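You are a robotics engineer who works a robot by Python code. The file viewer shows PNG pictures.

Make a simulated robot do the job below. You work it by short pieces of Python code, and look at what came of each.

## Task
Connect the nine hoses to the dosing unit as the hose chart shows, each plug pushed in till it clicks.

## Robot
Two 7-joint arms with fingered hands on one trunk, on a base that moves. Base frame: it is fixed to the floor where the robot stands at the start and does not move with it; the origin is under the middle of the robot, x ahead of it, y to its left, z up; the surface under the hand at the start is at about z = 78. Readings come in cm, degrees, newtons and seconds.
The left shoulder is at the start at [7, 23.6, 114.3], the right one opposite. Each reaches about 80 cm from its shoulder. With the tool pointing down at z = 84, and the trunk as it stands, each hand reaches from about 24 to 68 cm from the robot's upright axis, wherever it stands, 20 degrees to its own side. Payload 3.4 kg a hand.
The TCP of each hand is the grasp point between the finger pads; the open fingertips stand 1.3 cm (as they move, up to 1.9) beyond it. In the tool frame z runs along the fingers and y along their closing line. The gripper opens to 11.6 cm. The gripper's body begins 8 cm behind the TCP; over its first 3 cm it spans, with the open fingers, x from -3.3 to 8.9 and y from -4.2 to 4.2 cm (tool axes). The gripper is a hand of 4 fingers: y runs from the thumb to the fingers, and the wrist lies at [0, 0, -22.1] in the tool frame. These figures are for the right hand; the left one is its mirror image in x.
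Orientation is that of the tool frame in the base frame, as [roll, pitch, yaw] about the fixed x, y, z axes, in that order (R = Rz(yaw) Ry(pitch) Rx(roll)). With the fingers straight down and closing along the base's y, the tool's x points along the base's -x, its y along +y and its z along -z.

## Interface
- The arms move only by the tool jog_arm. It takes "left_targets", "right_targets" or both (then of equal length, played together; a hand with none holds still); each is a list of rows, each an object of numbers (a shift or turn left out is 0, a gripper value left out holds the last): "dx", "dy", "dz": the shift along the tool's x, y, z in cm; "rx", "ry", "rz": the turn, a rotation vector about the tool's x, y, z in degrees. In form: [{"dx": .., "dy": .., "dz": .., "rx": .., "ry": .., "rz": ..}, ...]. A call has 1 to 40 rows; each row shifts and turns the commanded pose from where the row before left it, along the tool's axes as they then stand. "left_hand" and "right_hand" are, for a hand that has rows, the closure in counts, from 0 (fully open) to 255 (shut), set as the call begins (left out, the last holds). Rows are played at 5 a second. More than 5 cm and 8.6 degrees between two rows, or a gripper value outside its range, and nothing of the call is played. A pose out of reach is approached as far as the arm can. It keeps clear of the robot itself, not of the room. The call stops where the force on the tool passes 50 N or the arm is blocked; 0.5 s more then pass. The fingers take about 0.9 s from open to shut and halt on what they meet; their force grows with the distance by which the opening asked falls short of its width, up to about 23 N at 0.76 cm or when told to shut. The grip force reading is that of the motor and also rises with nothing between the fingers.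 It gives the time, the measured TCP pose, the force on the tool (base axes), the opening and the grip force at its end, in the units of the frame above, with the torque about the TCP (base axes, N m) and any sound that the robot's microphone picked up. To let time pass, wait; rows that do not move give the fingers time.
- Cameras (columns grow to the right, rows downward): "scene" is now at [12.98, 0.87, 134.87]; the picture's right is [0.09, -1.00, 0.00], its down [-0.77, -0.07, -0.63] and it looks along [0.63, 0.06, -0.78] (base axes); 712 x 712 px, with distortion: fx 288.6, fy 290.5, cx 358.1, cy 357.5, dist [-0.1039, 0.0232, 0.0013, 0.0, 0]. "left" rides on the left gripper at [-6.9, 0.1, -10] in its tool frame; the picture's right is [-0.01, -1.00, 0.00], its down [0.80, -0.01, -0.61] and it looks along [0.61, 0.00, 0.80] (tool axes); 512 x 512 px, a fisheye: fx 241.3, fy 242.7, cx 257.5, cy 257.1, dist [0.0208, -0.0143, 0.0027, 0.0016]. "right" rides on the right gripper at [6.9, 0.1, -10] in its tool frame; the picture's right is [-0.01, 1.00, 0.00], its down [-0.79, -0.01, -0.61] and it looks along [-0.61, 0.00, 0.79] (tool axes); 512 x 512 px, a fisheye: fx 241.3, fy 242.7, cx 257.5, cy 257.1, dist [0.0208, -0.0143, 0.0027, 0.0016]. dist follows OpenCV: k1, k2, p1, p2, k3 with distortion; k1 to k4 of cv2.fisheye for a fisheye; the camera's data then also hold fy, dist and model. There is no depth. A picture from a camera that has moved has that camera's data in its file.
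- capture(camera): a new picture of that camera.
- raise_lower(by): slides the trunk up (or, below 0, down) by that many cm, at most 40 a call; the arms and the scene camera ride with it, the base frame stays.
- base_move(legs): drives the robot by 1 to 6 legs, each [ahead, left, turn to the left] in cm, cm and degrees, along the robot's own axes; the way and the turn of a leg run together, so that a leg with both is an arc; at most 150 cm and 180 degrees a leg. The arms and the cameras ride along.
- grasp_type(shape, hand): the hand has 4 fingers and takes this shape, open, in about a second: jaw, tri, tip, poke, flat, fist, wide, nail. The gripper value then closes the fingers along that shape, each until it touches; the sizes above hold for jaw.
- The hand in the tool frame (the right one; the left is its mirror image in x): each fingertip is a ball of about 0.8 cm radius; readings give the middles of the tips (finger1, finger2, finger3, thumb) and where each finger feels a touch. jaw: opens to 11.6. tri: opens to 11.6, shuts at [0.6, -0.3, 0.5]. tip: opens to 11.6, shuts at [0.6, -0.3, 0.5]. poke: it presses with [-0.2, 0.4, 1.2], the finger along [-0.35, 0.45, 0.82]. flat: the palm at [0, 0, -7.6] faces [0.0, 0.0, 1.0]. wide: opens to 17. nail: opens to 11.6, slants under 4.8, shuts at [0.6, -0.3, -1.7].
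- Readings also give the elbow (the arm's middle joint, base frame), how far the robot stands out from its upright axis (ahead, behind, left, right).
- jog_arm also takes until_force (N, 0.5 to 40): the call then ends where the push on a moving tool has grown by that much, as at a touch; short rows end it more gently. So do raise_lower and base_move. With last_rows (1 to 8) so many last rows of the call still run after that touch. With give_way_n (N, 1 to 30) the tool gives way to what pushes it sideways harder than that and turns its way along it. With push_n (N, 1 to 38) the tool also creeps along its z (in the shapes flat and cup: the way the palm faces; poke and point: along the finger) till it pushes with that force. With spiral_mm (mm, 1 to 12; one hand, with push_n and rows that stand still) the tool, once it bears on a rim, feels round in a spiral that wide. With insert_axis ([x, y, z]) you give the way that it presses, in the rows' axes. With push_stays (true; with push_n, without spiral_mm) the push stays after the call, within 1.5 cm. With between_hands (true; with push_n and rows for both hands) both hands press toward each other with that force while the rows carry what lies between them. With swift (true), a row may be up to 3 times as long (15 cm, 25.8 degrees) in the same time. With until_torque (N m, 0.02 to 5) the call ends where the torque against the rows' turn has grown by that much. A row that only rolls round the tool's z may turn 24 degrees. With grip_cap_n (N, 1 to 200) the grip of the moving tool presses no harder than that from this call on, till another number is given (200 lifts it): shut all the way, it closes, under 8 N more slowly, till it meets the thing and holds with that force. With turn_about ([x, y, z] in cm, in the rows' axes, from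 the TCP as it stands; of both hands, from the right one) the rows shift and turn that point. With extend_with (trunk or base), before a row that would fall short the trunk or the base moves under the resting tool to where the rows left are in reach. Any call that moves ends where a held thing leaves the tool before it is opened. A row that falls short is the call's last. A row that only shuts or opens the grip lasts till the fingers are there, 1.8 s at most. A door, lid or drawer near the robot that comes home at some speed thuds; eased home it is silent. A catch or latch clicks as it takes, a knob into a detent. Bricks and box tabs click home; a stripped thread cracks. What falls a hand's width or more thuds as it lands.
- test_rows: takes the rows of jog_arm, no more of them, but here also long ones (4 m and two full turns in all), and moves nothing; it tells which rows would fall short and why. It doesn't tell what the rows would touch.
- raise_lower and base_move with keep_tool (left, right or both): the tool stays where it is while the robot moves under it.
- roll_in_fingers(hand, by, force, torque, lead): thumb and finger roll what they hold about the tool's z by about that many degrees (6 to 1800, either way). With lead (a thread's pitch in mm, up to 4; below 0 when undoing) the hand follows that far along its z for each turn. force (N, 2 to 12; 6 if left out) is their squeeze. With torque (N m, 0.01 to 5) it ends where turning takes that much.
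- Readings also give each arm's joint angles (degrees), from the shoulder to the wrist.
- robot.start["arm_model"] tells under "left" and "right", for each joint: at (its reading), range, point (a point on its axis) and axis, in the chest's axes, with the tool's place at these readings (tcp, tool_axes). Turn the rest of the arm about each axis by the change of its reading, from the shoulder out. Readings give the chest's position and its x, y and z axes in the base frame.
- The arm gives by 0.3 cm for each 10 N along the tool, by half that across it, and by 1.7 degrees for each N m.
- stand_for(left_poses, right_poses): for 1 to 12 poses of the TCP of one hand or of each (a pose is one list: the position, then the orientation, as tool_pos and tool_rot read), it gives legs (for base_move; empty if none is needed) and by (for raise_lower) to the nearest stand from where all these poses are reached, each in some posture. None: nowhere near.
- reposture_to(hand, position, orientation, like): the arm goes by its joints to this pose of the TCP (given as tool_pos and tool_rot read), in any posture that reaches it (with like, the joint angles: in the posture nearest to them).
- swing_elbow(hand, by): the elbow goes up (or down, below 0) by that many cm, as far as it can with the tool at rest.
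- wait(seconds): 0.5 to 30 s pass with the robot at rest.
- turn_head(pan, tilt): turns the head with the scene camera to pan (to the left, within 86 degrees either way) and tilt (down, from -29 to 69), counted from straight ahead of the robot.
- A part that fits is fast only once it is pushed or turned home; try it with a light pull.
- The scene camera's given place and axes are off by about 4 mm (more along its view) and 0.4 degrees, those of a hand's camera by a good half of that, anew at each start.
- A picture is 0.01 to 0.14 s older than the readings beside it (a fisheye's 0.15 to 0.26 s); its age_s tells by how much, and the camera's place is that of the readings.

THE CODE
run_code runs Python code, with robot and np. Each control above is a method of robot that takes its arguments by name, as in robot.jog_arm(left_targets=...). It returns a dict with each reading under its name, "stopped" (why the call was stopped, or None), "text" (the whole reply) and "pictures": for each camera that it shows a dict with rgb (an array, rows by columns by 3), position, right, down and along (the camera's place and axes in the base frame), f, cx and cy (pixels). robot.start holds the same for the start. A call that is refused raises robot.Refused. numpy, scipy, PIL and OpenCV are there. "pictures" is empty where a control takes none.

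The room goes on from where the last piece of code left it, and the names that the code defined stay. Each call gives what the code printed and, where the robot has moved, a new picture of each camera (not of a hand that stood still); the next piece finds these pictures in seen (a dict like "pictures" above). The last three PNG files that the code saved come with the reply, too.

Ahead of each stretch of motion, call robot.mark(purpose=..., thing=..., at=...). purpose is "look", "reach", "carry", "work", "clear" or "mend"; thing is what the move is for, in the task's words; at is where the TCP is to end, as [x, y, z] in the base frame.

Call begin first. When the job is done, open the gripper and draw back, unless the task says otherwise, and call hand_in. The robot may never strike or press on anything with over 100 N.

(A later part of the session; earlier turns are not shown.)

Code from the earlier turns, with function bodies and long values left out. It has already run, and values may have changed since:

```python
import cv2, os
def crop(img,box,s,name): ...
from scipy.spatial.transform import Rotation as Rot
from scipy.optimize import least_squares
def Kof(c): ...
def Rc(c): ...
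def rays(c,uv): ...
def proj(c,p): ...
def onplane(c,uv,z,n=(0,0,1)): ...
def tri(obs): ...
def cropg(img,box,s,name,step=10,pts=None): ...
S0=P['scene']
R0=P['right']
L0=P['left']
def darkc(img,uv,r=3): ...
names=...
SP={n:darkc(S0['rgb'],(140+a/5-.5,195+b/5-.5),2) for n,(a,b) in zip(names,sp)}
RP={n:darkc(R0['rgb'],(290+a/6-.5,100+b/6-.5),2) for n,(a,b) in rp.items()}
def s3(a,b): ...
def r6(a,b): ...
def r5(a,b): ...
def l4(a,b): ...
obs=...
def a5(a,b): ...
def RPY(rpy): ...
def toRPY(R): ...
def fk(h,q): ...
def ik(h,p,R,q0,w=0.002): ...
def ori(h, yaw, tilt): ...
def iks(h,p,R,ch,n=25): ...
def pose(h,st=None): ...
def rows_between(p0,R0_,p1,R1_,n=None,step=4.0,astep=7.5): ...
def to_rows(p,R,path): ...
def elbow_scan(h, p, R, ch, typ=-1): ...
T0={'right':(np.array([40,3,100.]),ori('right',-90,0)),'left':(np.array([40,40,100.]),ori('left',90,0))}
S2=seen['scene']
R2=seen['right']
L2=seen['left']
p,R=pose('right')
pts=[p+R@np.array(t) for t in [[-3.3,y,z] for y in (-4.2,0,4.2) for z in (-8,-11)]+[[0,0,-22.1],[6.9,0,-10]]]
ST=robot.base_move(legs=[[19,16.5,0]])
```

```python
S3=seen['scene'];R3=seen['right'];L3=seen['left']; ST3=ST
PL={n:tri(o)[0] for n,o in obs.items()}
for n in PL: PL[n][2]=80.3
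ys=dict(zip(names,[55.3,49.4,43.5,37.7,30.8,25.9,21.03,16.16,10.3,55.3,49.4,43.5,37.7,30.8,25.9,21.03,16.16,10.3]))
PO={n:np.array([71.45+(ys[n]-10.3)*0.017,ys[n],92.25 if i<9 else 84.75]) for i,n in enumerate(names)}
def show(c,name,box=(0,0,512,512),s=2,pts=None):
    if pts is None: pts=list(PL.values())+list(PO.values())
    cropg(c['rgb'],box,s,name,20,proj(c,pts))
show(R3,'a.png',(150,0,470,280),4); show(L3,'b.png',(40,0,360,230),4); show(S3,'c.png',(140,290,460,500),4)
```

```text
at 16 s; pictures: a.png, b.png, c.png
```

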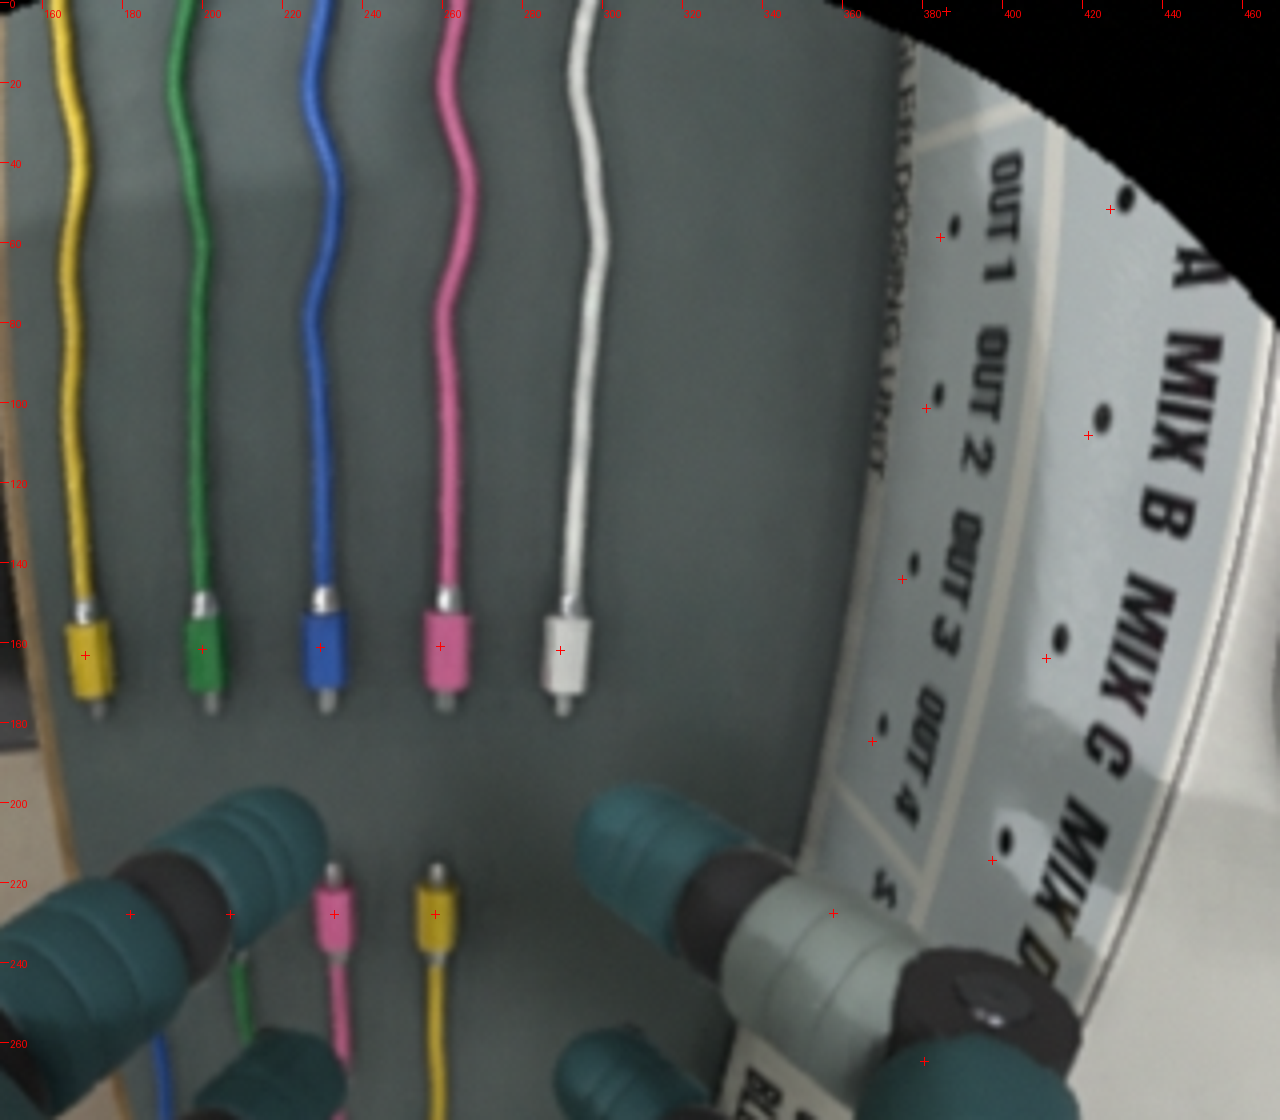

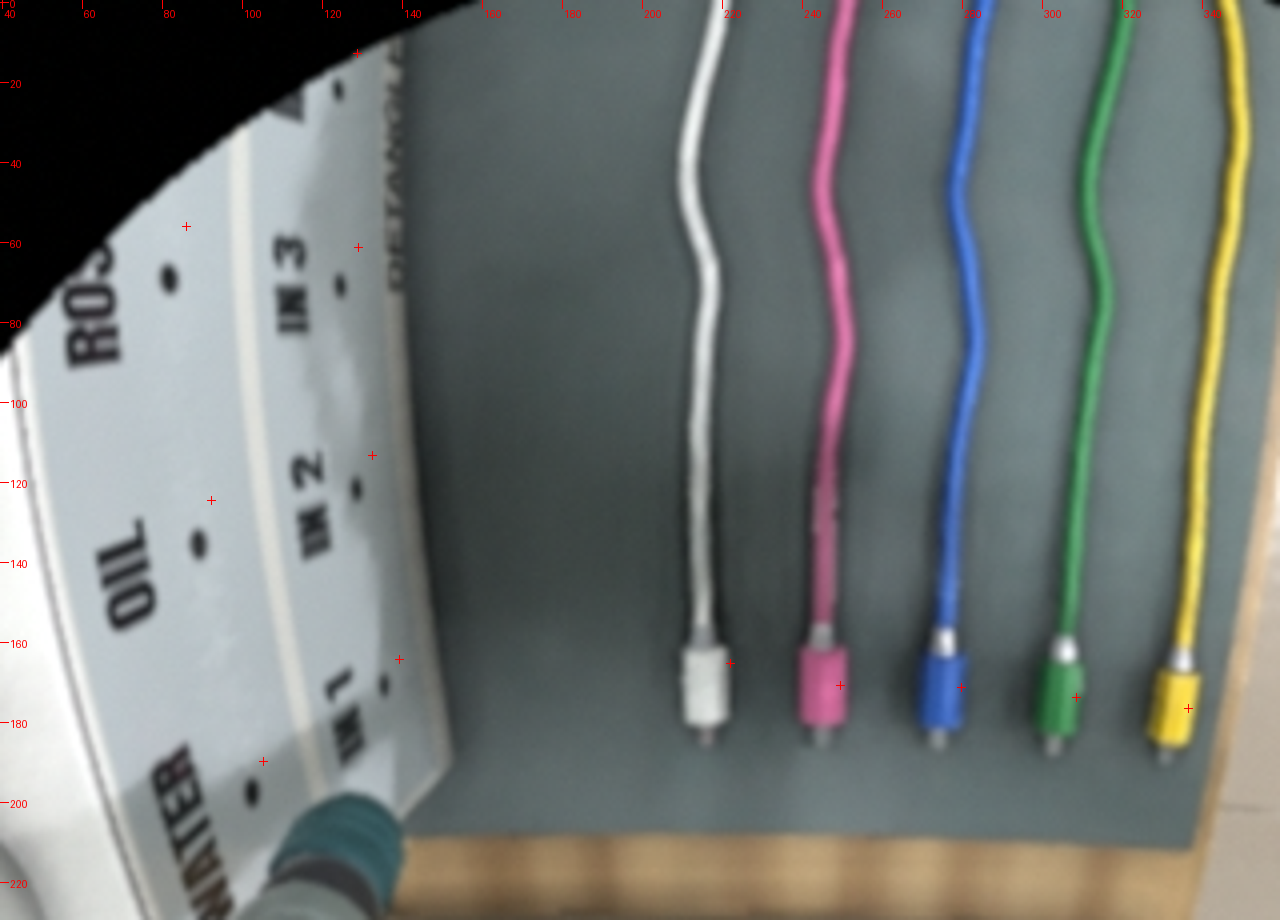

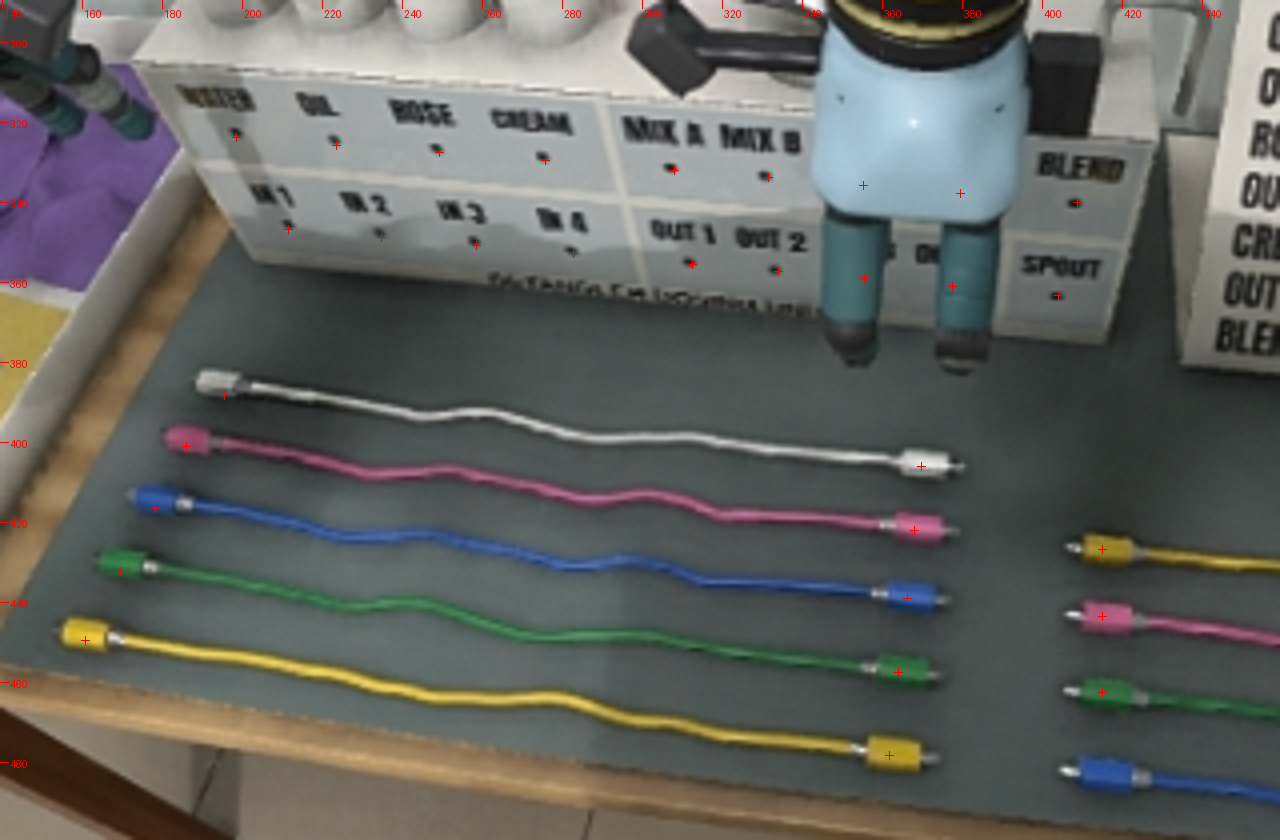

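```python
def z4(x0,y0,s=4): return lambda a,b:np.array([x0+a/s-.5,y0+b/s-.5])
fa,fb,fc=z4(150,0),z4(40,0),z4(140,290); f8=z4(300,0,8)
OB=[]  # (name, cam key, cam dict, uv, sigma, stand)
def add(n,k,c,uv,s,st): OB.append((n,k,c,np.array(uv,float),s,st))
for n,uv in SP.items(): add(n,'scene',S0,uv,.35,0)
for n,uv in RP.items(): add(n,'right',R0,uv,.5,0)
for n,o in obs.items():
    for c,uv in o: add(n,'scene' if c is S0 else 'right' if c is R0 else 'left',c,uv,.6,0)
for n,uv in {'OUT 1':(954,226),'OUT 2':(938,394),'OUT 3':(913,564),'OUT 4':(882,724),'MIX A':(1126,198),'MIX B':(1102,418),'MIX C':(1060,638),'MIX D':(1006,840)}.items(): add(n,'right',R3,darkc(R3['rgb'],fa(*uv),5),.4,1)
for n,uv in {'IN 4':(338,90),'IN 3':(340,286),'IN 2':(356,489),'IN 1':(383,686),'ROSE':(169,278),'OIL':(198,545),'WATER':(251,793)}.items(): add(n,'left',L3,darkc(L3['rgb'],fb(*uv),5),.4,1)
for n in ['WATER','OIL','ROSE','CREAM','MIX A','MIX B','BLEND','IN 1','IN 2','IN 3','IN 4','OUT 1','OUT 2','SPOUT']:
    add(n,'scene',S3,darkc(S3['rgb'],proj(S3,PO[n])[0]+[-.4,-.5],2),.35,1)
for n,uv in {'yLr':(89,660),'gLr':(206,654),'bLr':(325,651),'pLr':(447,651),'wLr':(567,655),'pRl':(334,919),'yRl':(436,919)}.items(): add(n,'right',R3,fa(*uv),.5,1)
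for n,uv in {'wLl':(705,686),'pLl':(823,686),'bLl':(943,691),'gLl':(1059,698),'yLl':(1174,709)}.items(): add(n,'left',L3,fb(*uv),.5,1)
for n,uv in {'wLl':(217,382),'pLl':(187,439),'bLl':(154,499),'gLl':(122,563),'yLl':(85,634),'wLr':(925,463),'pLr':(918,527),'bLr':(911,596),'gLr':(903,670),'yLr':(894,753),'yRl':(1107,548),'pRl':(1107,617),'gRl':(1107,693),'bRl':(1105,773)}.items(): add(n,'scene',S3,fc(*uv),.5,1)
for n,uv in {'yLr':(202,281),'gLr':(460,333),'bLr':(688,393),'pLr':(894,459),'wLr':(1074,529),'bRl':(175,903),'gRl':(412,934),'pRl':(630,973),'yRl':(818,1016)}.items(): add(n,'right',R2,f8(*uv),.5,0)
DEL={k:np.zeros(6) for k in ('scene','right','left')}
def cor(k,c,D=None,off=None):
    d=(D or DEL)[k]; R=Rc(c); R2_=R@Rot.from_rotvec(np.radians(d[3:])).as_matrix()
    c2=dict(c); c2['position']=np.array(c['position'])+R@d[:3]+(0 if off is None else off)
    c2['right'],c2['down'],c2['along']=R2_.T
    return c2
def bundle(verbose=True):
    global DEL,PTS
    pn=sorted({o[0] for o in OB}); X0={**PL,**PO,**globals().get('PTS',{})}
    ns=max(o[5] for o in OB)
    cams={}
    for o in OB: cams.setdefault(id(o[2]),[]).append(o)
    cl=list(cams.values())
    def un(x):
        D={k:x[6*i:6*i+6] for i,k in enumerate(('scene','right','left'))}
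        so=np.vstack([np.zeros(3),x[18:18+3*ns].reshape(-1,3)]); j=18+3*ns
        pe=x[j:j+6*len(cl)].reshape(-1,6); j+=6*len(cl)
        return D,so,pe,dict(zip(pn,x[j:].reshape(-1,3)))
    def f(x):
        D,so,pe,X=un(x); r=[]
        for os_,e in zip(cl,pe):
            k=os_[0][1]; c=cor(k,os_[0][2],{k:D[k]+e},so[os_[0][5]])
            r.append(((proj(c,[X[o[0]] for o in os_])-np.array([o[3] for o in os_]))/np.array([o[4] for o in os_])[:,None]).ravel())
        r+= [D['scene']/[.3,.3,.5,.4,.4,.4],D['right']/[.2,.2,.3,.25,.25,.25],D['left']/[.2,.2,.3,.25,.25,.25],(so[1:]/[.15,.15,.03]).ravel(),(pe/[.04,.04,.04,.06,.06,.06]).ravel()]
        # plugs at rest all lie at one height; rows of ports are level and in one plane
        zs=np.array([X[n][2] for n in pn if n in PL]); r.append((zs-zs.mean())/.03)
        for row in (names[:9],names[9:]):
            zs=np.array([X[n][2] for n in row]); r.append((zs-zs.mean())/.01)
        A=np.array([X[n] for n in names]); cf=np.polyfit(A[:,1],A[:,0],1); r.append((A[:,0]-np.polyval(cf,A[:,1]))/.01)
        r.append((A[:9,1]-A[9:,1])/.01)
        return np.concatenate(r)
    x0=np.r_[np.concatenate([DEL[k] for k in ('scene','right','left')]),np.zeros(3*ns+6*len(cl)),np.concatenate([X0[n] for n in pn])]
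    s=least_squares(f,x0,loss='soft_l1',f_scale=2)
    DEL,so,pe,PTS=un(s.x)
    if verbose:
        print('rms',np.sqrt(np.mean(s.fun**2)),DEL,so)
        for n in pn: print(n,PTS[n])
    return s
s=bundle()
```

```text
rms 1.359521090347182 {'scene': array([ 0.17, -0.01,  0.15,  0.  , -0.31, -0.21]), 'right': array([-0.03, -0.06, -0.01,  0.  , -0.08, -0.14]), 'left': array([ 0.21, -0.04, -0.23, -0.28,  0.12,  0.23])} [[ 0.    0.    0.  ]
 [-0.22 -0.16 -0.  ]]
BLEND [71.6  10.42 91.86]
CREAM [72.25 38.06 91.86]
IN 1 [72.66 55.99 84.25]
IN 2 [72.52 50.04 84.25]
IN 3 [72.39 44.11 84.25]
IN 4 [72.25 38.06 84.25]
MIX A [72.09 31.26 91.86]
MIX B [71.97 26.22 91.86]
MIX C [71.85 21.29 91.86]
MIX D [71.74 16.36 91.86]
OIL [72.53 50.04 91.86]
OUT 1 [72.09 31.25 84.25]
OUT 2 [71.97 26.22 84.25]
OUT 3 [71.85 21.29 84.25]
OUT 4 [71.74 16.37 84.25]
ROSE [72.39 44.11 91.86]
SPOUT [71.6  10.42 84.25]
WATER [72.67 55.99 91.86]
bLl [55.94 58.11 80.62]
bLr [55.07 17.1  80.62]
bRl [47.37  7.66 80.62]
bRr [ 46.44 -33.35  80.62]
gLl [52.19 58.2  80.62]
gLr [51.33 17.2  80.62]
gRl [51.1   7.55 80.62]
gRr [ 50.18 -33.41  80.62]
pLl [59.73 57.99 80.62]
pLr [58.82 17.04 80.62]
pRl [54.85  7.47 80.63]
pRr [ 53.98 -33.57  80.62]
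wLl [63.49 57.92 80.63]
wLr [62.54 16.95 80.62]
yLl [48.31 58.31 80.62]
yLr [47.44 17.31 80.62]
yRl [58.45  7.41 80.62]
yRr [ 57.57 -33.59  80.62]
at 16 s; pictures: none, as the robot has not moved
```

```python
nm={id(S0):'S0',id(R0):'R0',id(L0):'L0',id(R2):'R2',id(S3):'S3',id(R3):'R3',id(L3):'L3'}
for o in OB:
    off=np.array([-.22,-.16,0]) if o[5] else None
    e=proj(cor(o[1],o[2],off=off),PTS[o[0]])[0]-o[3]
    if np.linalg.norm(e)>0.7: print(nm[id(o[2])],o[0],e)
print(s.status,s.nfev)
for c in (R3,L3,S3): print(c['position'],c['along'],c['age_s'])
for h,c in (('right',R3),('left',L3)):
    p,R=pose(h); print(R.T@(c['position']-p),R.T@c['along'],R.T@c['right'])
```

```text
L0 wLr [-0.23 -0.75]
L0 pRl [-0.65  0.31]
R3 OUT 3 [0.01 0.7 ]
R3 MIX A [-5.34  4.97]
L3 IN 4 [4.62 7.06]
L3 pLl [0.49 0.59]
L3 bLl [0.49 0.53]
L3 gLl [0.54 0.49]
R2 yRl [ 0.74 -0.32]
2 18
[ 58.82  24.95 110.14] [-0.01 -0.6  -0.8 ] 0.22
[ 58.83  48.92 110.11] [-0.    0.61 -0.79] 0.204
[ 31.72  16.86 134.72] [ 0.63  0.06 -0.78] 0.037
[  7.21   0.13 -10.01] [-0.61 -0.01  0.8 ] [-0.01  1.    0.  ]
[ -6.96   0.03 -10.09] [ 0.61 -0.01  0.79] [-0.01 -1.   -0.  ]
at 16 s; pictures: none, as the robot has not moved
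```

```python
OB=[o for o in OB if not ((o[2] is R3 and o[0]=='MIX A') or (o[2] is L3 and o[0]=='IN 4'))]
print(R2['position'],L2['position'],S2['position'])
for k in ('right','left','scene'):
    r=robot.capture(camera=k); c=r['pictures'][k]
    print(k,[a for a in r.keys()],c['position'],c['along'],c['right'])
    print(np.abs(c['rgb'].astype(float)-seen[k]['rgb']).mean())
print(r['text'])
print(open('now.json').read()[:1500])
```

```text
[ 40.09   8.87 109.97] [ 39.93  33.06 109.99] [ 13.     0.89 134.71]
right ['stopped', 'text', 'taken', 'pictures'] [ 58.82  24.95 110.14] [-0.01 -0.6  -0.8 ] [ 1.   -0.01 -0.  ]
5.328310648600261
left ['stopped', 'text', 'taken', 'pictures'] [ 58.83  48.92 110.11] [-0.    0.61 -0.79] [-1.   -0.01 -0.  ]
1.0143280029296875
scene ['stopped', 'text', 'taken', 'pictures'] [ 31.72  16.86 134.72] [ 0.63  0.06 -0.78] [ 0.09 -1.    0.  ]
0.8122415888145437
taken
{"scene": "pics/010_scene", "right": "pics/010_right", "left": "pics/010_left"}
at 16 s; pictures: none, as the robot has not moved
```

```python
def cap(k): return robot.capture(camera=k)['pictures'][k]
R3b=cap('right');L3b=cap('left');S3b=cap('scene')
for a,b,box in ((R3,R3b,(150,20,400,190)),(L3,L3b,(100,20,360,190)),(S3,S3b,(150,380,450,500))):
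    x0,y0,x1,y1=box
    A=a['rgb'][y0:y1,x0:x1].astype(np.float32).mean(2);B=b['rgb'][y0:y1,x0:x1].astype(np.float32).mean(2)
    print(cv2.phaseCorrelate(A,B,cv2.createHanningWindow(A.shape[::-1],cv2.CV_32F)),A.mean(),B.mean(),b['age_s'],b['position'])
s=bundle()
```

```text
((0.004126161122556482, -0.009917467647682088), 0.9166181043836805) 84.80793 81.3292 0.22 [ 58.82  24.95 110.14]
((0.04000123617413465, 0.01556533892534162), 0.9210835322627314) 109.29208 112.61129 0.204 [ 58.83  48.92 110.11]
((-0.0002749443485754455, 0.0017942861897068951), 0.9839929854075113) 34.42278 34.427307 0.037 [ 31.72  16.86 134.72]
rms 0.31968510991659416 {'scene': array([ 0.11, -0.01,  0.11, -0.06, -0.23, -0.19]), 'right': array([-0.04, -0.09, -0.03, -0.04, -0.13, -0.11]), 'left': array([ 0.28,  0.01, -0.13, -0.12,  0.02,  0.15])} [[ 0.    0.    0.  ]
 [-0.15 -0.1   0.  ]]
BLEND [71.78 10.41 91.66]
CREAM [72.43 38.24 91.66]
IN 1 [72.85 56.15 84.  ]
IN 2 [72.71 50.16 84.  ]
IN 3 [72.57 44.18 84.  ]
IN 4 [72.43 38.24 84.  ]
MIX A [72.27 31.29 91.66]
MIX B [72.15 26.3  91.66]
MIX C [72.04 21.33 91.66]
MIX D [71.92 16.36 91.66]
OIL [72.71 50.16 91.66]
OUT 1 [72.27 31.29 84.  ]
OUT 2 [72.15 26.31 84.  ]
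OUT 3 [72.04 21.33 84.  ]
OUT 4 [71.92 16.37 84.  ]
ROSE [72.57 44.18 91.66]
SPOUT [71.78 10.41 84.  ]
WATER [72.85 56.15 91.66]
bLl [56.01 58.21 80.48]
bLr [55.11 17.13 80.48]
bRl [47.39  7.66 80.48]
bRr [ 46.42 -33.48  80.48]
gLl [52.26 58.3  80.48]
gLr [51.35 17.23 80.48]
gRl [51.13  7.55 80.48]
gRr [ 50.17 -33.54  80.48]
pLl [59.81 58.09 80.48]
pLr [58.87 17.06 80.48]
pRl [54.88  7.46 80.48]
pRr [ 53.98 -33.71  80.48]
wLl [63.59 58.01 80.48]
wLr [62.61 16.98 80.48]
yLl [48.37 58.41 80.47]
yLr [47.46 17.35 80.48]
yRl [58.5   7.4  80.48]
yRr [ 57.58 -33.73  80.48]
at 16 s; pictures: none, as the robot has not moved
```

```python
ST=robot.wait(seconds=0.5)
print(ST['text'])
for h in ('right','left'):
    c=cap(h); p,R=pose(h); print(c['position'],R.T@(c['position']-p),(R.T@c['along']*100),R.T@c['right']*100)
    pf,Rf,_=fk(h,ST[h+'_joint angles']); C=np.array(ST['chest axes']).T; print('fk',C@pf+ST['chest position'],toRPY(C@Rf))
```

```text
time_s: 16.1
left_tool_pos: [58.86, 55.94, 99.99]
left_tool_rot: [-180.0, -0.1, 90.0]
left_wrist_force: [-0.4, 0.4, -0.3]
left_mean force: [0.17, 0.1, 0.03]
left_moment: [-0.01, 0.02, 0.01]
left_width: 11.61
left_finger_force: 0.1
left_shape: jaw
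left_fingertips: [[-1.85, 6.56, 0.61], [1.92, 6.63, 0.48], [1.84, -6.54, 0.54], [-1.96, -6.7, 0.48]]
left_joint angles: [62.2, 83.3, -45.8, 111.3, 92.9, -106.5, 27.2]
left_elbow: [31.18, 66.71, 113.36]
right_tool_pos: [58.72, 17.82, 100.07]
right_tool_rot: [-180.0, -0.2, 89.8]
right_wrist_force: [0.4, 0.1, -0.3]
right_mean force: [-0.07, 0.0, -0.13]
right_moment: [-0.01, -0.04, -0.01]
right_width: 2.78
right_finger_force: 0.0
right_shape: tip
right_fingertips: [[1.91, 2.32, 0.53], [-1.86, 2.32, 0.54], [-1.91, -2.37, 0.47], [1.92, -2.29, 0.52]]
right_joint angles: [94.4, 14.5, -80.4, 98.2, 95.8, -99.7, 84.6]
right_elbow: [52.9, -11.45, 116.78]
trunk travel left (down, up): [-64.8, 29.2]
robot x, y, heading: [18.77, 16.01, 0.1]
stands out: [47.6, 26.3, 57.2, 33.3]
chest position: [19.19, 16.17, 114.2]
chest axes: [[1.0, 0.0001, -0.0024], [-0.0001, 1.0, -0.0014], [0.0024, 0.0014, 1.0]]
head pan, tilt: [5.3, 50.8]
[ 58.86  24.99 110.12] [  7.21   0.11 -10.02] [-60.57  -0.6   79.57] [-0.73 99.99  0.19]
fk [ 58.69  17.84 100.17] [179.95446047095732, -0.24042276966250348, 89.95148764084384]
[ 58.88  48.95 110.07] [ -6.97   0.02 -10.09] [60.63 -0.53 79.52] [  -0.97 -100.      0.07]
fk [ 58.7   55.89 100.2 ] [179.84468831719644, -0.181452879593814, 90.03102979099644]
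at 16 s; pictures: scene
```

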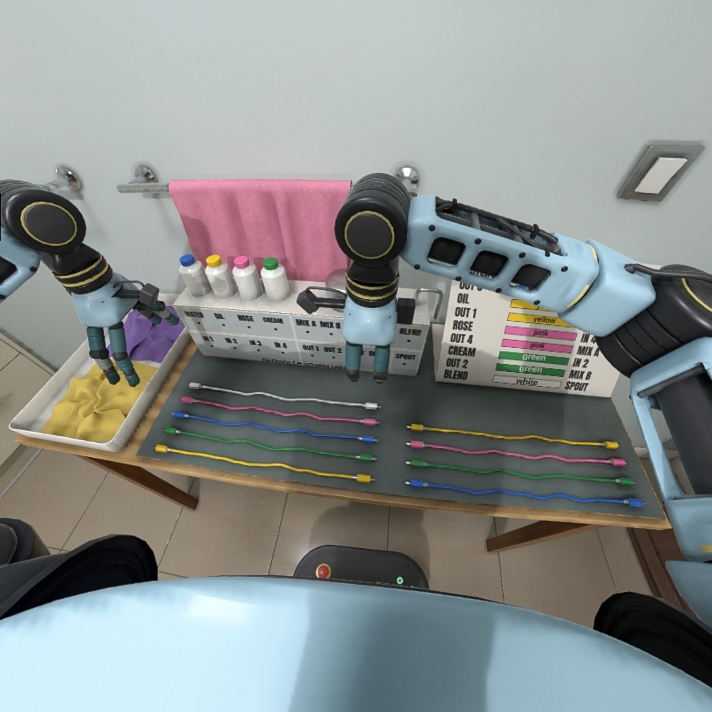

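```python
HC={'right':192,'left':0}
def jog(paths,hand=None,start=None,**kw):
    """paths: {hand:[(p,R),...]} absolute poses"""
    global ST
    args={}
    n=max(len(v) for v in paths.values())
    for h,path in paths.items():
        path=list(path)+[path[-1]]*(n-len(path))
        p,R=(start or {}).get(h) or pose(h)
        args[h+'_targets']=to_rows(p,R,path)
    for h,v in (hand or {}).items(): args[h+'_hand']=int(v); HC[h]=int(v)
    ST=robot.jog_arm(**args,**kw)
    return ST
def brief(hs=('left','right')):
    print('t',ST['time_s'],'stopped:',ST['stopped'],'| base',ST['robot x, y, heading'])
    for h in hs:
        print(' ',h,ST[h+'_tool_pos'],ST[h+'_tool_rot'],'F',ST[h+'_wrist_force'],ST.get(h+'_mean force',''),'M',ST[h+'_moment'],'w',ST[h+'_width'],'g',ST[h+'_finger_force'],'\n    tips',ST[h+'_fingertips'],'q',ST[h+'_joint angles'])
    known=('time_s','_tool_pos','_tool_rot','_wrist_force','_mean force','_moment','_width','_finger_force','_shape','_fingertips','_joint angles','_elbow','trunk travel','robot x','stands out','chest ','head pan','joints allow')
    for l in ST['text'].split('\n'):
        if not any(k in l.split(':')[0] for k in known): print('  >>',l)
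def fwd(yaw): return np.array([np.cos(np.radians(yaw)),np.sin(np.radians(yaw)),0])
def sgn(h): return -1. if h=='right' else 1.   # sign of the tool's x toward the plug's pin
def grip_tool(h): return np.array([1.9*sgn(h),0,0.5])
def tcp_for(h,gp,R): return np.array(gp)-R@grip_tool(h)
G={}
for h,n,yaw in (('right','wLr',-91.4),('left','wLl',88.6)):
    R=ori(h,yaw,0); gp=PTS[n]-0.65*fwd(yaw)+[0,0,0.1]+np.array([.15,.1,0])
    G[h]=(tcp_for(h,gp,R),R); print(h,G[h][0])
robot.mark(purpose="reach",thing="white hose, both plugs",at=G['right'][0].round(1).tolist())
jog({h:rows_between(*pose(h),G[h][0]+[0,0,4.5],G[h][1],n=7) for h in G},hand={'left':195,'right':195})
brief()
```

```text
right [62.82 19.63 81.08]
left [63.67 55.56 81.08]
t 18.0 stopped: None | base [18.77, 16.01, 0.1]
  left [63.63, 55.7, 85.36] [-179.8, 0.2, 88.6] F [-0.5, 0.5, -0.2]  M [0.03, -0.01, 0.01] w 2.66 g 0.0 
    tips [[-1.92, 1.82, 0.32], [1.96, 1.82, 0.34], [1.95, -1.78, 0.28], [-1.88, -1.79, 0.28]] q [49.7, 73.6, -54.7, 100.7, 79.0, -88.3, 22.5]
  right [62.77, 19.88, 85.46] [180.0, 0.0, 88.9] F [0.8, 0.0, -0.2]  M [0.01, -0.04, 0.02] w 2.59 g 0.0 
    tips [[1.91, 2.14, 0.47], [-1.99, 2.22, 0.46], [-1.84, -2.25, 0.51], [1.86, -2.2, 0.47]] q [81.3, 9.3, -91.9, 85.8, 81.6, -86.0, 78.1]
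at 18 s; pictures: scene, right, left
```

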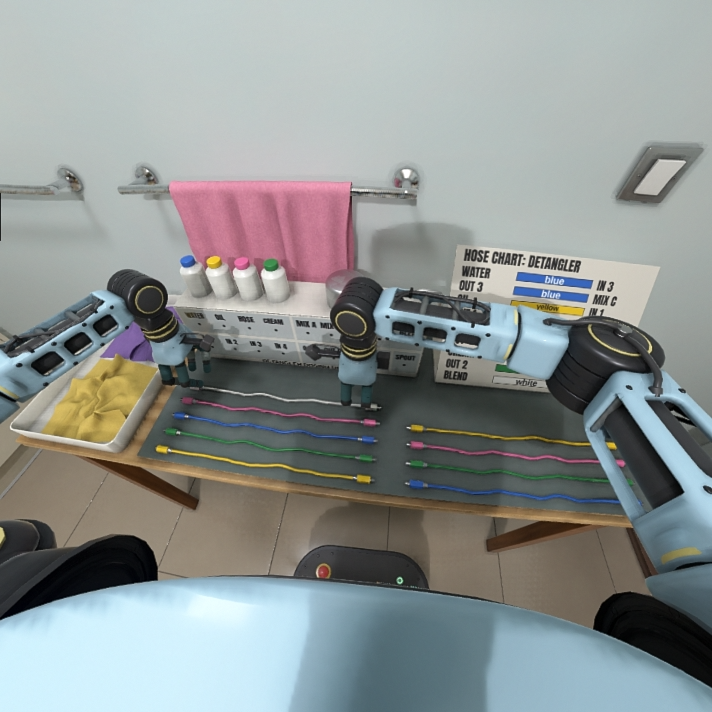

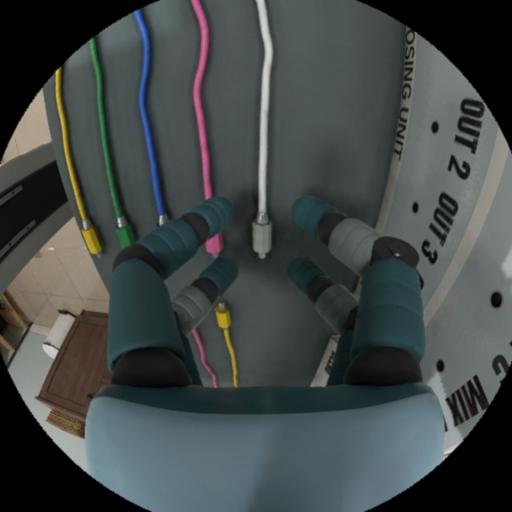

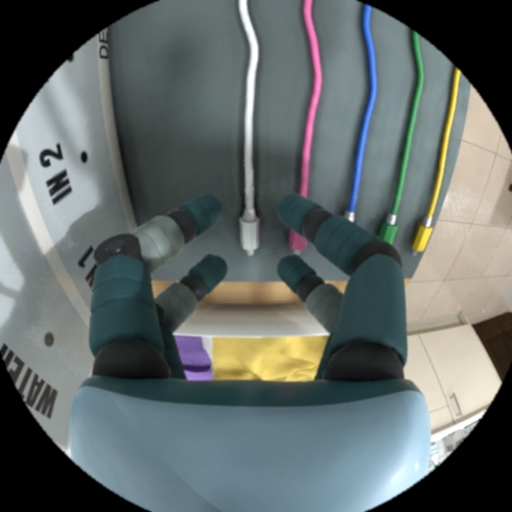

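```python
S4=seen['scene'];R4=seen['right'];L4=seen['left'];ST4=ST
p,R=pose('right')
cropg(S4['rgb'],(290,270,430,430),6,'a.png',10,proj(cor('scene',S4),[p+R@np.array(t) for t in [[-3.3,y,z] for y in (-4.2,0,4.2) for z in (-8,-11)]]))
cropg(R4['rgb'],(195,180,335,300),9,'b.png',10,proj(cor('right',R4),[p+R@np.array(t) for t in ST['right_fingertips']]+[PTS['wLr']]))
p,R=pose('left')
cropg(L4['rgb'],(180,180,320,300),9,'c.png',10,proj(cor('left',L4),[p+R@np.array(t) for t in ST['left_fingertips']]+[PTS['wLl']]))
for h in ('right','left'):
    c=seen[h]; p,R=pose(h); print(c['position'],R.T@(c['position']-p),(R.T@c['along']*100),R.T@c['right']*100)
```

```text
[62.96 26.88 95.49] [  7.     0.06 -10.03] [-60.59  -0.51  79.56] [ -0.87 100.    -0.02]
[63.39 48.71 95.43] [ -7.03  -0.1  -10.05] [60.81 -0.48 79.39] [  -0.67 -100.     -0.11]
at 18 s; pictures: a.png, b.png, c.png
```

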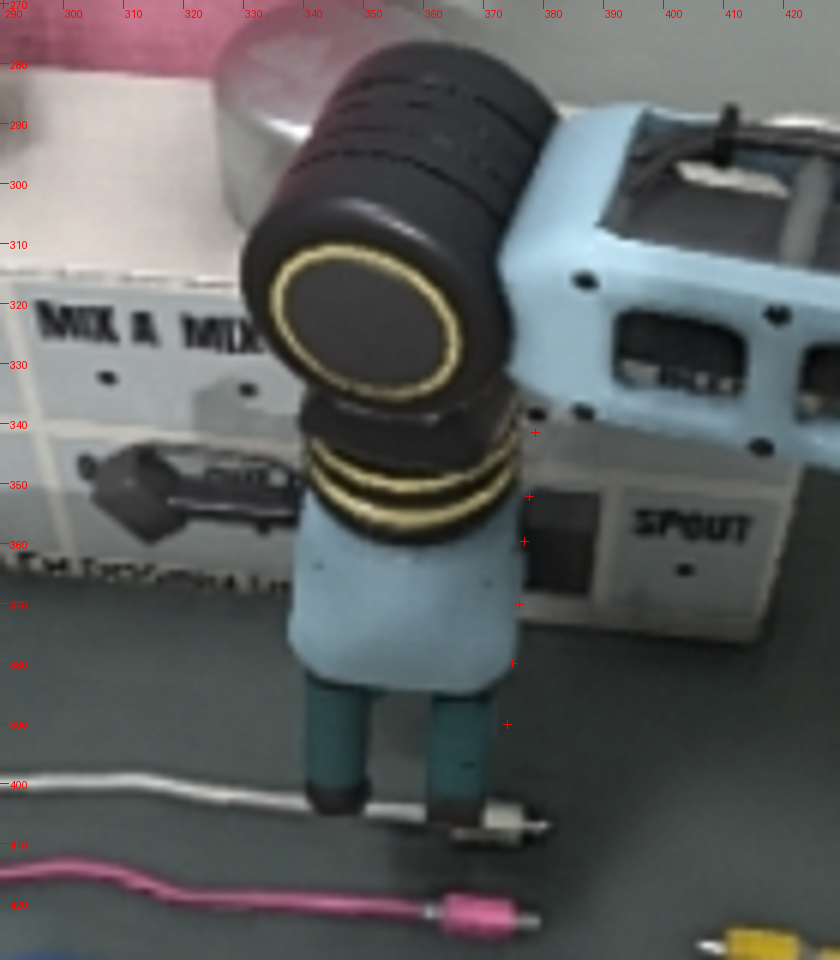

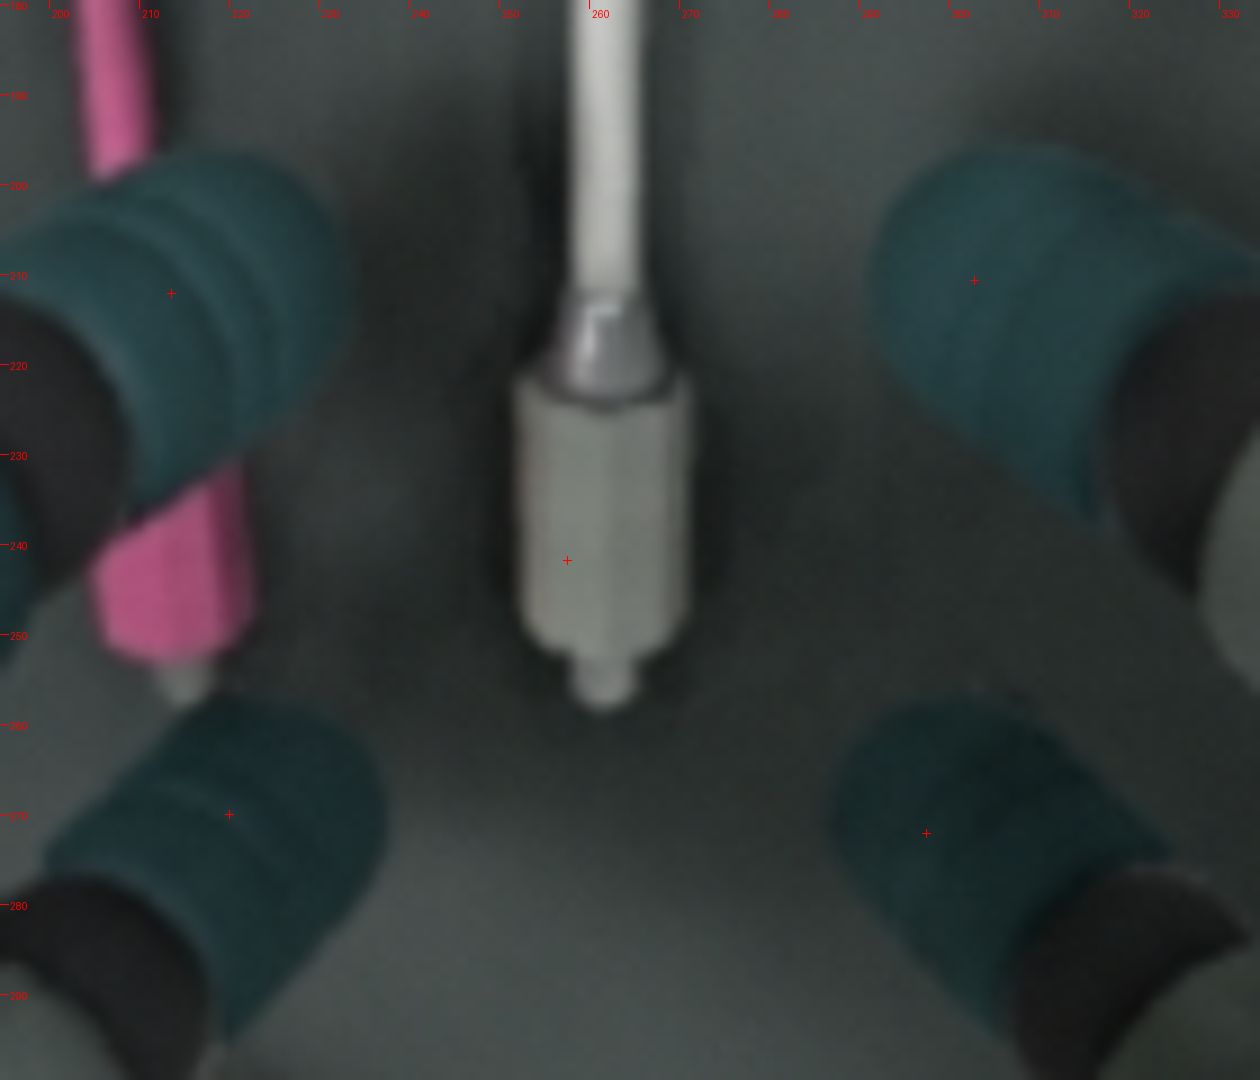

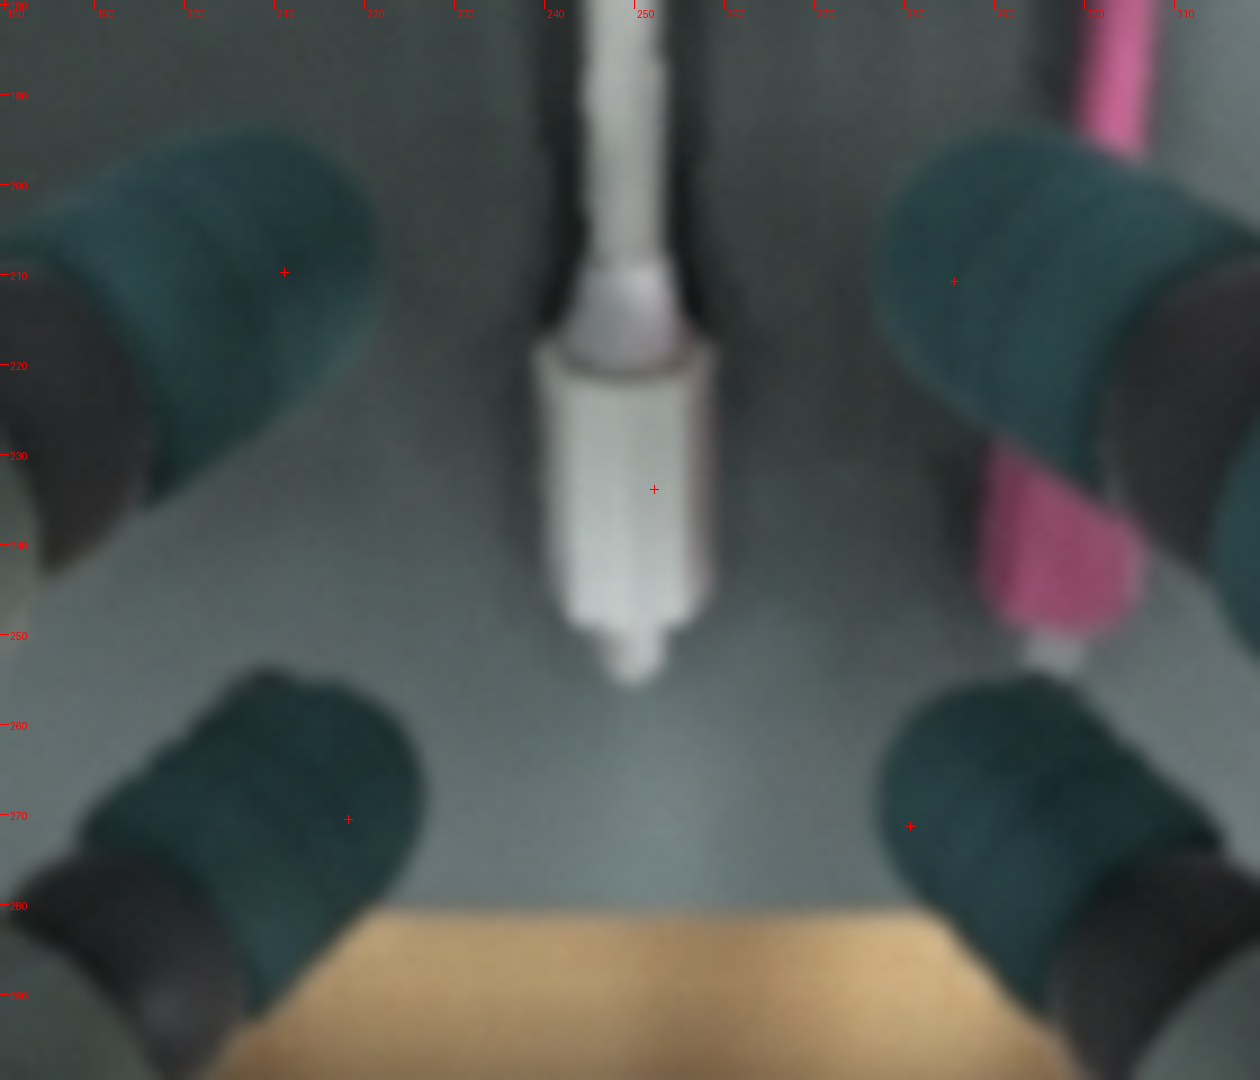

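```python
def orth(R):
    u,s_,vt=np.linalg.svd(R); return u@vt
def mk(al,ri):
    al=np.array(al);ri=np.array(ri); return orth(np.stack([ri,np.cross(al,ri),al],1))
MN={'right':(np.array([6.93,0.1,-10.02]),mk([-.606,-.005,.7955],[-.008,1,0])),'left':(np.array([-6.96,0.08,-10.02]),mk([.607,-.005,.7947],[-.008,-1,0]))}
def tool_from_cam(h,c):
    R=Rc(c)@MN[h][1].T; return np.array(c['position'])-R@MN[h][0],R
def hand_cam(h,c,p=None,R=None,D=None):
    """camera model rigidly tied to tool pose (p,R); default: the tool frame itself"""
    p=np.zeros(3) if p is None else p; R=np.eye(3) if R is None else R
    c2=dict(c); c2['position']=p+R@MN[h][0]; c2['right'],c2['down'],c2['along']=(R@MN[h][1]).T
    return cor(h,c2,D)
def avgpose(h,c,st=None):
    p1,R1_=pose(h,st); p2,R2_=tool_from_cam(h,c)
    return (p1+p2)/2,orth(R1_+R2_)
# fingertip ball centres seen in the hand cameras (tool frame)
TIPOBS={'right':[([1.9,-2.2,.5],(217.2,212.8)),([1.9,2.2,.5],(307.3,211.3)),([-1.9,-2.2,.5],(223.5,271)),([-1.9,2.2,.5],(300.5,271))],
        'left':[([-1.9,2.2,.5],(205,210.3)),([-1.9,-2.2,.5],(293.8,210.3)),([1.9,2.2,.5],(212.7,268.8)),([1.9,-2.2,.5],(291.3,268.8))]}
for h in TIPOBS: print(h,[ (proj(hand_cam(h,seen[h]),a)[0]-b) for a,b in TIPOBS[h]])
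for n,uv in {'OUT 2':(435,127),'OUT 3':(415,207),'MIX C':(496,299)}.items(): add(n,'right',R4,darkc(R4['rgb'],uv,7 if n!='MIX C' else 9),.5 if n!='MIX C' else 1.5,1)
add('MIX D','right',R4,darkc(R4['rgb'],(440,365),7),.7,1)
add('IN 2','left',L4,darkc(L4['rgb'],(84,157),7),.5,1); add('WATER','left',L4,darkc(L4['rgb'],(49,339),8),.7,1)
add('wLr','right',R4,(261.6,234.8),.6,1); add('wLl','left',L4,(249.2,231.6),.6,1)
def bundle(verbose=True):
    global DEL,PTS,SO,PE
    pn=sorted({o[0] for o in OB}); X0={**PL,**PO,**globals().get('PTS',{})}
    ns=max(o[5] for o in OB)
    cams={}
    for o in OB: cams.setdefault(id(o[2]),[]).append(o)
    cl=list(cams.values())
    def un(x):
        D={k:x[6*i:6*i+6] for i,k in enumerate(('scene','right','left'))}
        so=np.vstack([np.zeros(3),x[18:18+3*ns].reshape(-1,3)]); j=18+3*ns
        pe=x[j:j+6*len(cl)].reshape(-1,6); j+=6*len(cl)
        return D,so,pe,dict(zip(pn,x[j:].reshape(-1,3)))
    def f(x):
        D,so,pe,X=un(x); r=[]
        for os_,e in zip(cl,pe):
            k=os_[0][1]; c=cor(k,os_[0][2],{k:D[k]+e},so[os_[0][5]])
            r.append(((proj(c,[X[o[0]] for o in os_])-np.array([o[3] for o in os_]))/np.array([o[4] for o in os_])[:,None]).ravel())
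        for h in TIPOBS:
            r.append(((proj(hand_cam(h,R4,D=D),[a for a,b in TIPOBS[h]])-np.array([b for a,b in TIPOBS[h]]))/1.2).ravel())
        r+= [D['scene']/[.3,.3,.5,.4,.4,.4],D['right']/[.2,.2,.3,.25,.25,.25],D['left']/[.2,.2,.3,.25,.25,.25],(so[1:]/[.1,.1,.03]).ravel(),(pe/[.08,.08,.08,.08,.08,.08]).ravel()]
        zs=np.array([X[n][2] for n in pn if n in PL]); r.append((zs-zs.mean())/.03)
        for row in (names[:9],names[9:]):
            zs=np.array([X[n][2] for n in row]); r.append((zs-zs.mean())/.01)
        A=np.array([X[n] for n in names]); cf=np.polyfit(A[:,1],A[:,0],1); r.append((A[:,0]-np.polyval(cf,A[:,1]))/.01)
        r.append((A[:9,1]-A[9:,1])/.01)
        return np.concatenate(r)
    x0=np.r_[np.concatenate([DEL[k] for k in ('scene','right','left')]),np.zeros(3*ns+6*len(cl)),np.concatenate([X0[n] for n in pn])]
    s=least_squares(f,x0,loss='soft_l1',f_scale=2)
    DEL,SO,PE,PTS=un(s.x)
    if verbose:
        print('rms',np.sqrt(np.mean(s.fun**2)),DEL,SO,PE,sep='\n')
        for n in pn:
            if n in ('WATER','IN 1','BLEND','SPOUT','wLl','wLr','yLl','bRl'): print(n,PTS[n])
    return s
s=bundle()
for h in TIPOBS: print(h,[ (proj(hand_cam(h,seen[h]),a)[0]-b) for a,b in TIPOBS[h]])
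ZP=PTS['wLr'][2]
for h,uvs in (('right',[(261.8,212),(261.7,221),(252,221),(271.4,221),(261.5,255.2)]),('left',[(249.3,209),(249.1,218),(239.3,218),(259,218),(249.8,252.2)])):
    p,R=avgpose(h,seen[h]); print(h,p); print(onplane(hand_cam(h,seen[h],p,R),uvs,ZP))
```

```text
right [array([-4.74, -2.97]), array([-4.22, -1.98]), array([-3.54, -1.02]), array([-3.99, -1.33])]
left [array([ 2.73, -2.5 ]), array([ 3.55, -2.31]), array([ 2.24, -1.22]), array([-0.49, -0.9 ])]
rms
0.4264227182314102
{'scene': array([ 0.13,  0.24,  0.02, -0.04, -0.2 , -0.18]), 'right': array([-0.24, -0.19,  0.07, -0.11, -0.1 , -0.07]), 'left': array([ 0.39, -0.1 , -0.05, -0.24, -0.04,  0.09])}
[[ 0.    0.    0.  ]
 [-0.02 -0.06  0.  ]]
[[ 0.04  0.01  0.01 -0.   -0.   -0.02]
 [ 0.   -0.07 -0.03  0.05 -0.05 -0.  ]
 [-0.07 -0.04  0.01  0.02 -0.05 -0.04]
 [ 0.06 -0.01  0.11 -0.02  0.04  0.  ]
 [ 0.05  0.04  0.08 -0.02  0.03  0.02]
 [-0.03  0.01 -0.01 -0.   -0.01  0.02]
 [ 0.05  0.02 -0.03 -0.    0.04  0.01]
 [-0.    0.19  0.03 -0.06 -0.01 -0.02]
 [ 0.    0.08 -0.06 -0.03  0.    0.02]]
BLEND [71.83 10.36 91.39]
IN 1 [72.94 56.3  83.69]
SPOUT [71.83 10.36 83.7 ]
WATER [72.94 56.3  91.39]
bRl [47.35  7.6  80.1 ]
wLl [63.68 58.11 80.1 ]
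wLr [62.68 17.01 80.09]
yLl [48.34 58.59 80.1 ]
right [array([-1.19, -1.57]), array([ 0.15, -0.46]), array([-0.4 ,  0.65]), array([-0.36,  0.24])]
left [array([ 0.31, -1.02]), array([ 1.82, -0.85]), array([0.28, 0.28]), array([-2.06,  0.69])]
right [62.75 19.92 85.46]
[[62.8  19.28 80.09]
 [62.78 18.56 80.09]
 [62.08 18.57 80.09]
 [63.48 18.54 80.09]
 [62.71 15.5  80.09]]
left [63.54 55.67 85.38]
[[63.74 56.13 80.09]
 [63.78 56.84 80.09]
 [64.48 56.82 80.09]
 [63.07 56.86 80.09]
 [63.84 59.87 80.09]]
at 18 s; pictures: none, as the robot has not moved
```

```python
G={}
for h,gp,yaw in (('right',[62.76,17.95,80.2],-91.4),('left',[63.8,57.45,80.2],88.6)):
    R=ori(h,yaw,0); G[h]=(tcp_for(h,gp,R),R)
start={h:avgpose(h,seen[h]) for h in G}
robot.mark(purpose="reach",thing="white hose, both plugs",at=G['right'][0].round(1).tolist())
paths={h:[(G[h][0]+[0,0,dz],G[h][1]) for dz in (3.2,1.8,1.0,0.6,0.4,0.2,0.05,-0.1,-0.25,-0.4)] for h in G}
jog(paths,start=start,until_force=2.5)
brief()
```

```text
t 21.6 stopped: stopped in row 10 (right hand): the force on the tool changed by as much as was asked; the commanded pose now lies on the row's line, as far along as the tool got | base [18.77, 16.01, 0.1]
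  left [63.94, 55.48, 80.68] [179.7, 0.2, 88.6] F [-0.2, 1.1, -0.3]  M [-0.02, -0.03, 0.03] w 2.9 g 0.0 
    tips [[-1.88, 2.24, 0.38], [1.86, 2.21, 0.36], [1.89, -2.16, 0.54], [-1.95, -2.21, 0.37]] q [45.6, 71.0, -56.8, 97.6, 75.4, -82.1, 22.1]
  right [62.85, 19.69, 80.5] [179.9, 0.0, 88.4] F [0.6, -0.4, -0.2]  M [0.01, -0.02, -0.01] w 2.59 g 0.2 
    tips [[1.95, 2.19, 0.45], [-1.87, 2.08, 0.5], [-1.84, -2.25, 0.51], [1.86, -2.2, 0.47]] q [76.6, 8.3, -94.7, 82.4, 77.4, -81.7, 77.2]
  >> stopped in row 10 (right hand): the force on the tool changed by as much as was asked; the commanded pose now lies on the row's line, as far along as the tool got
at 22 s; pictures: scene, right, left
```

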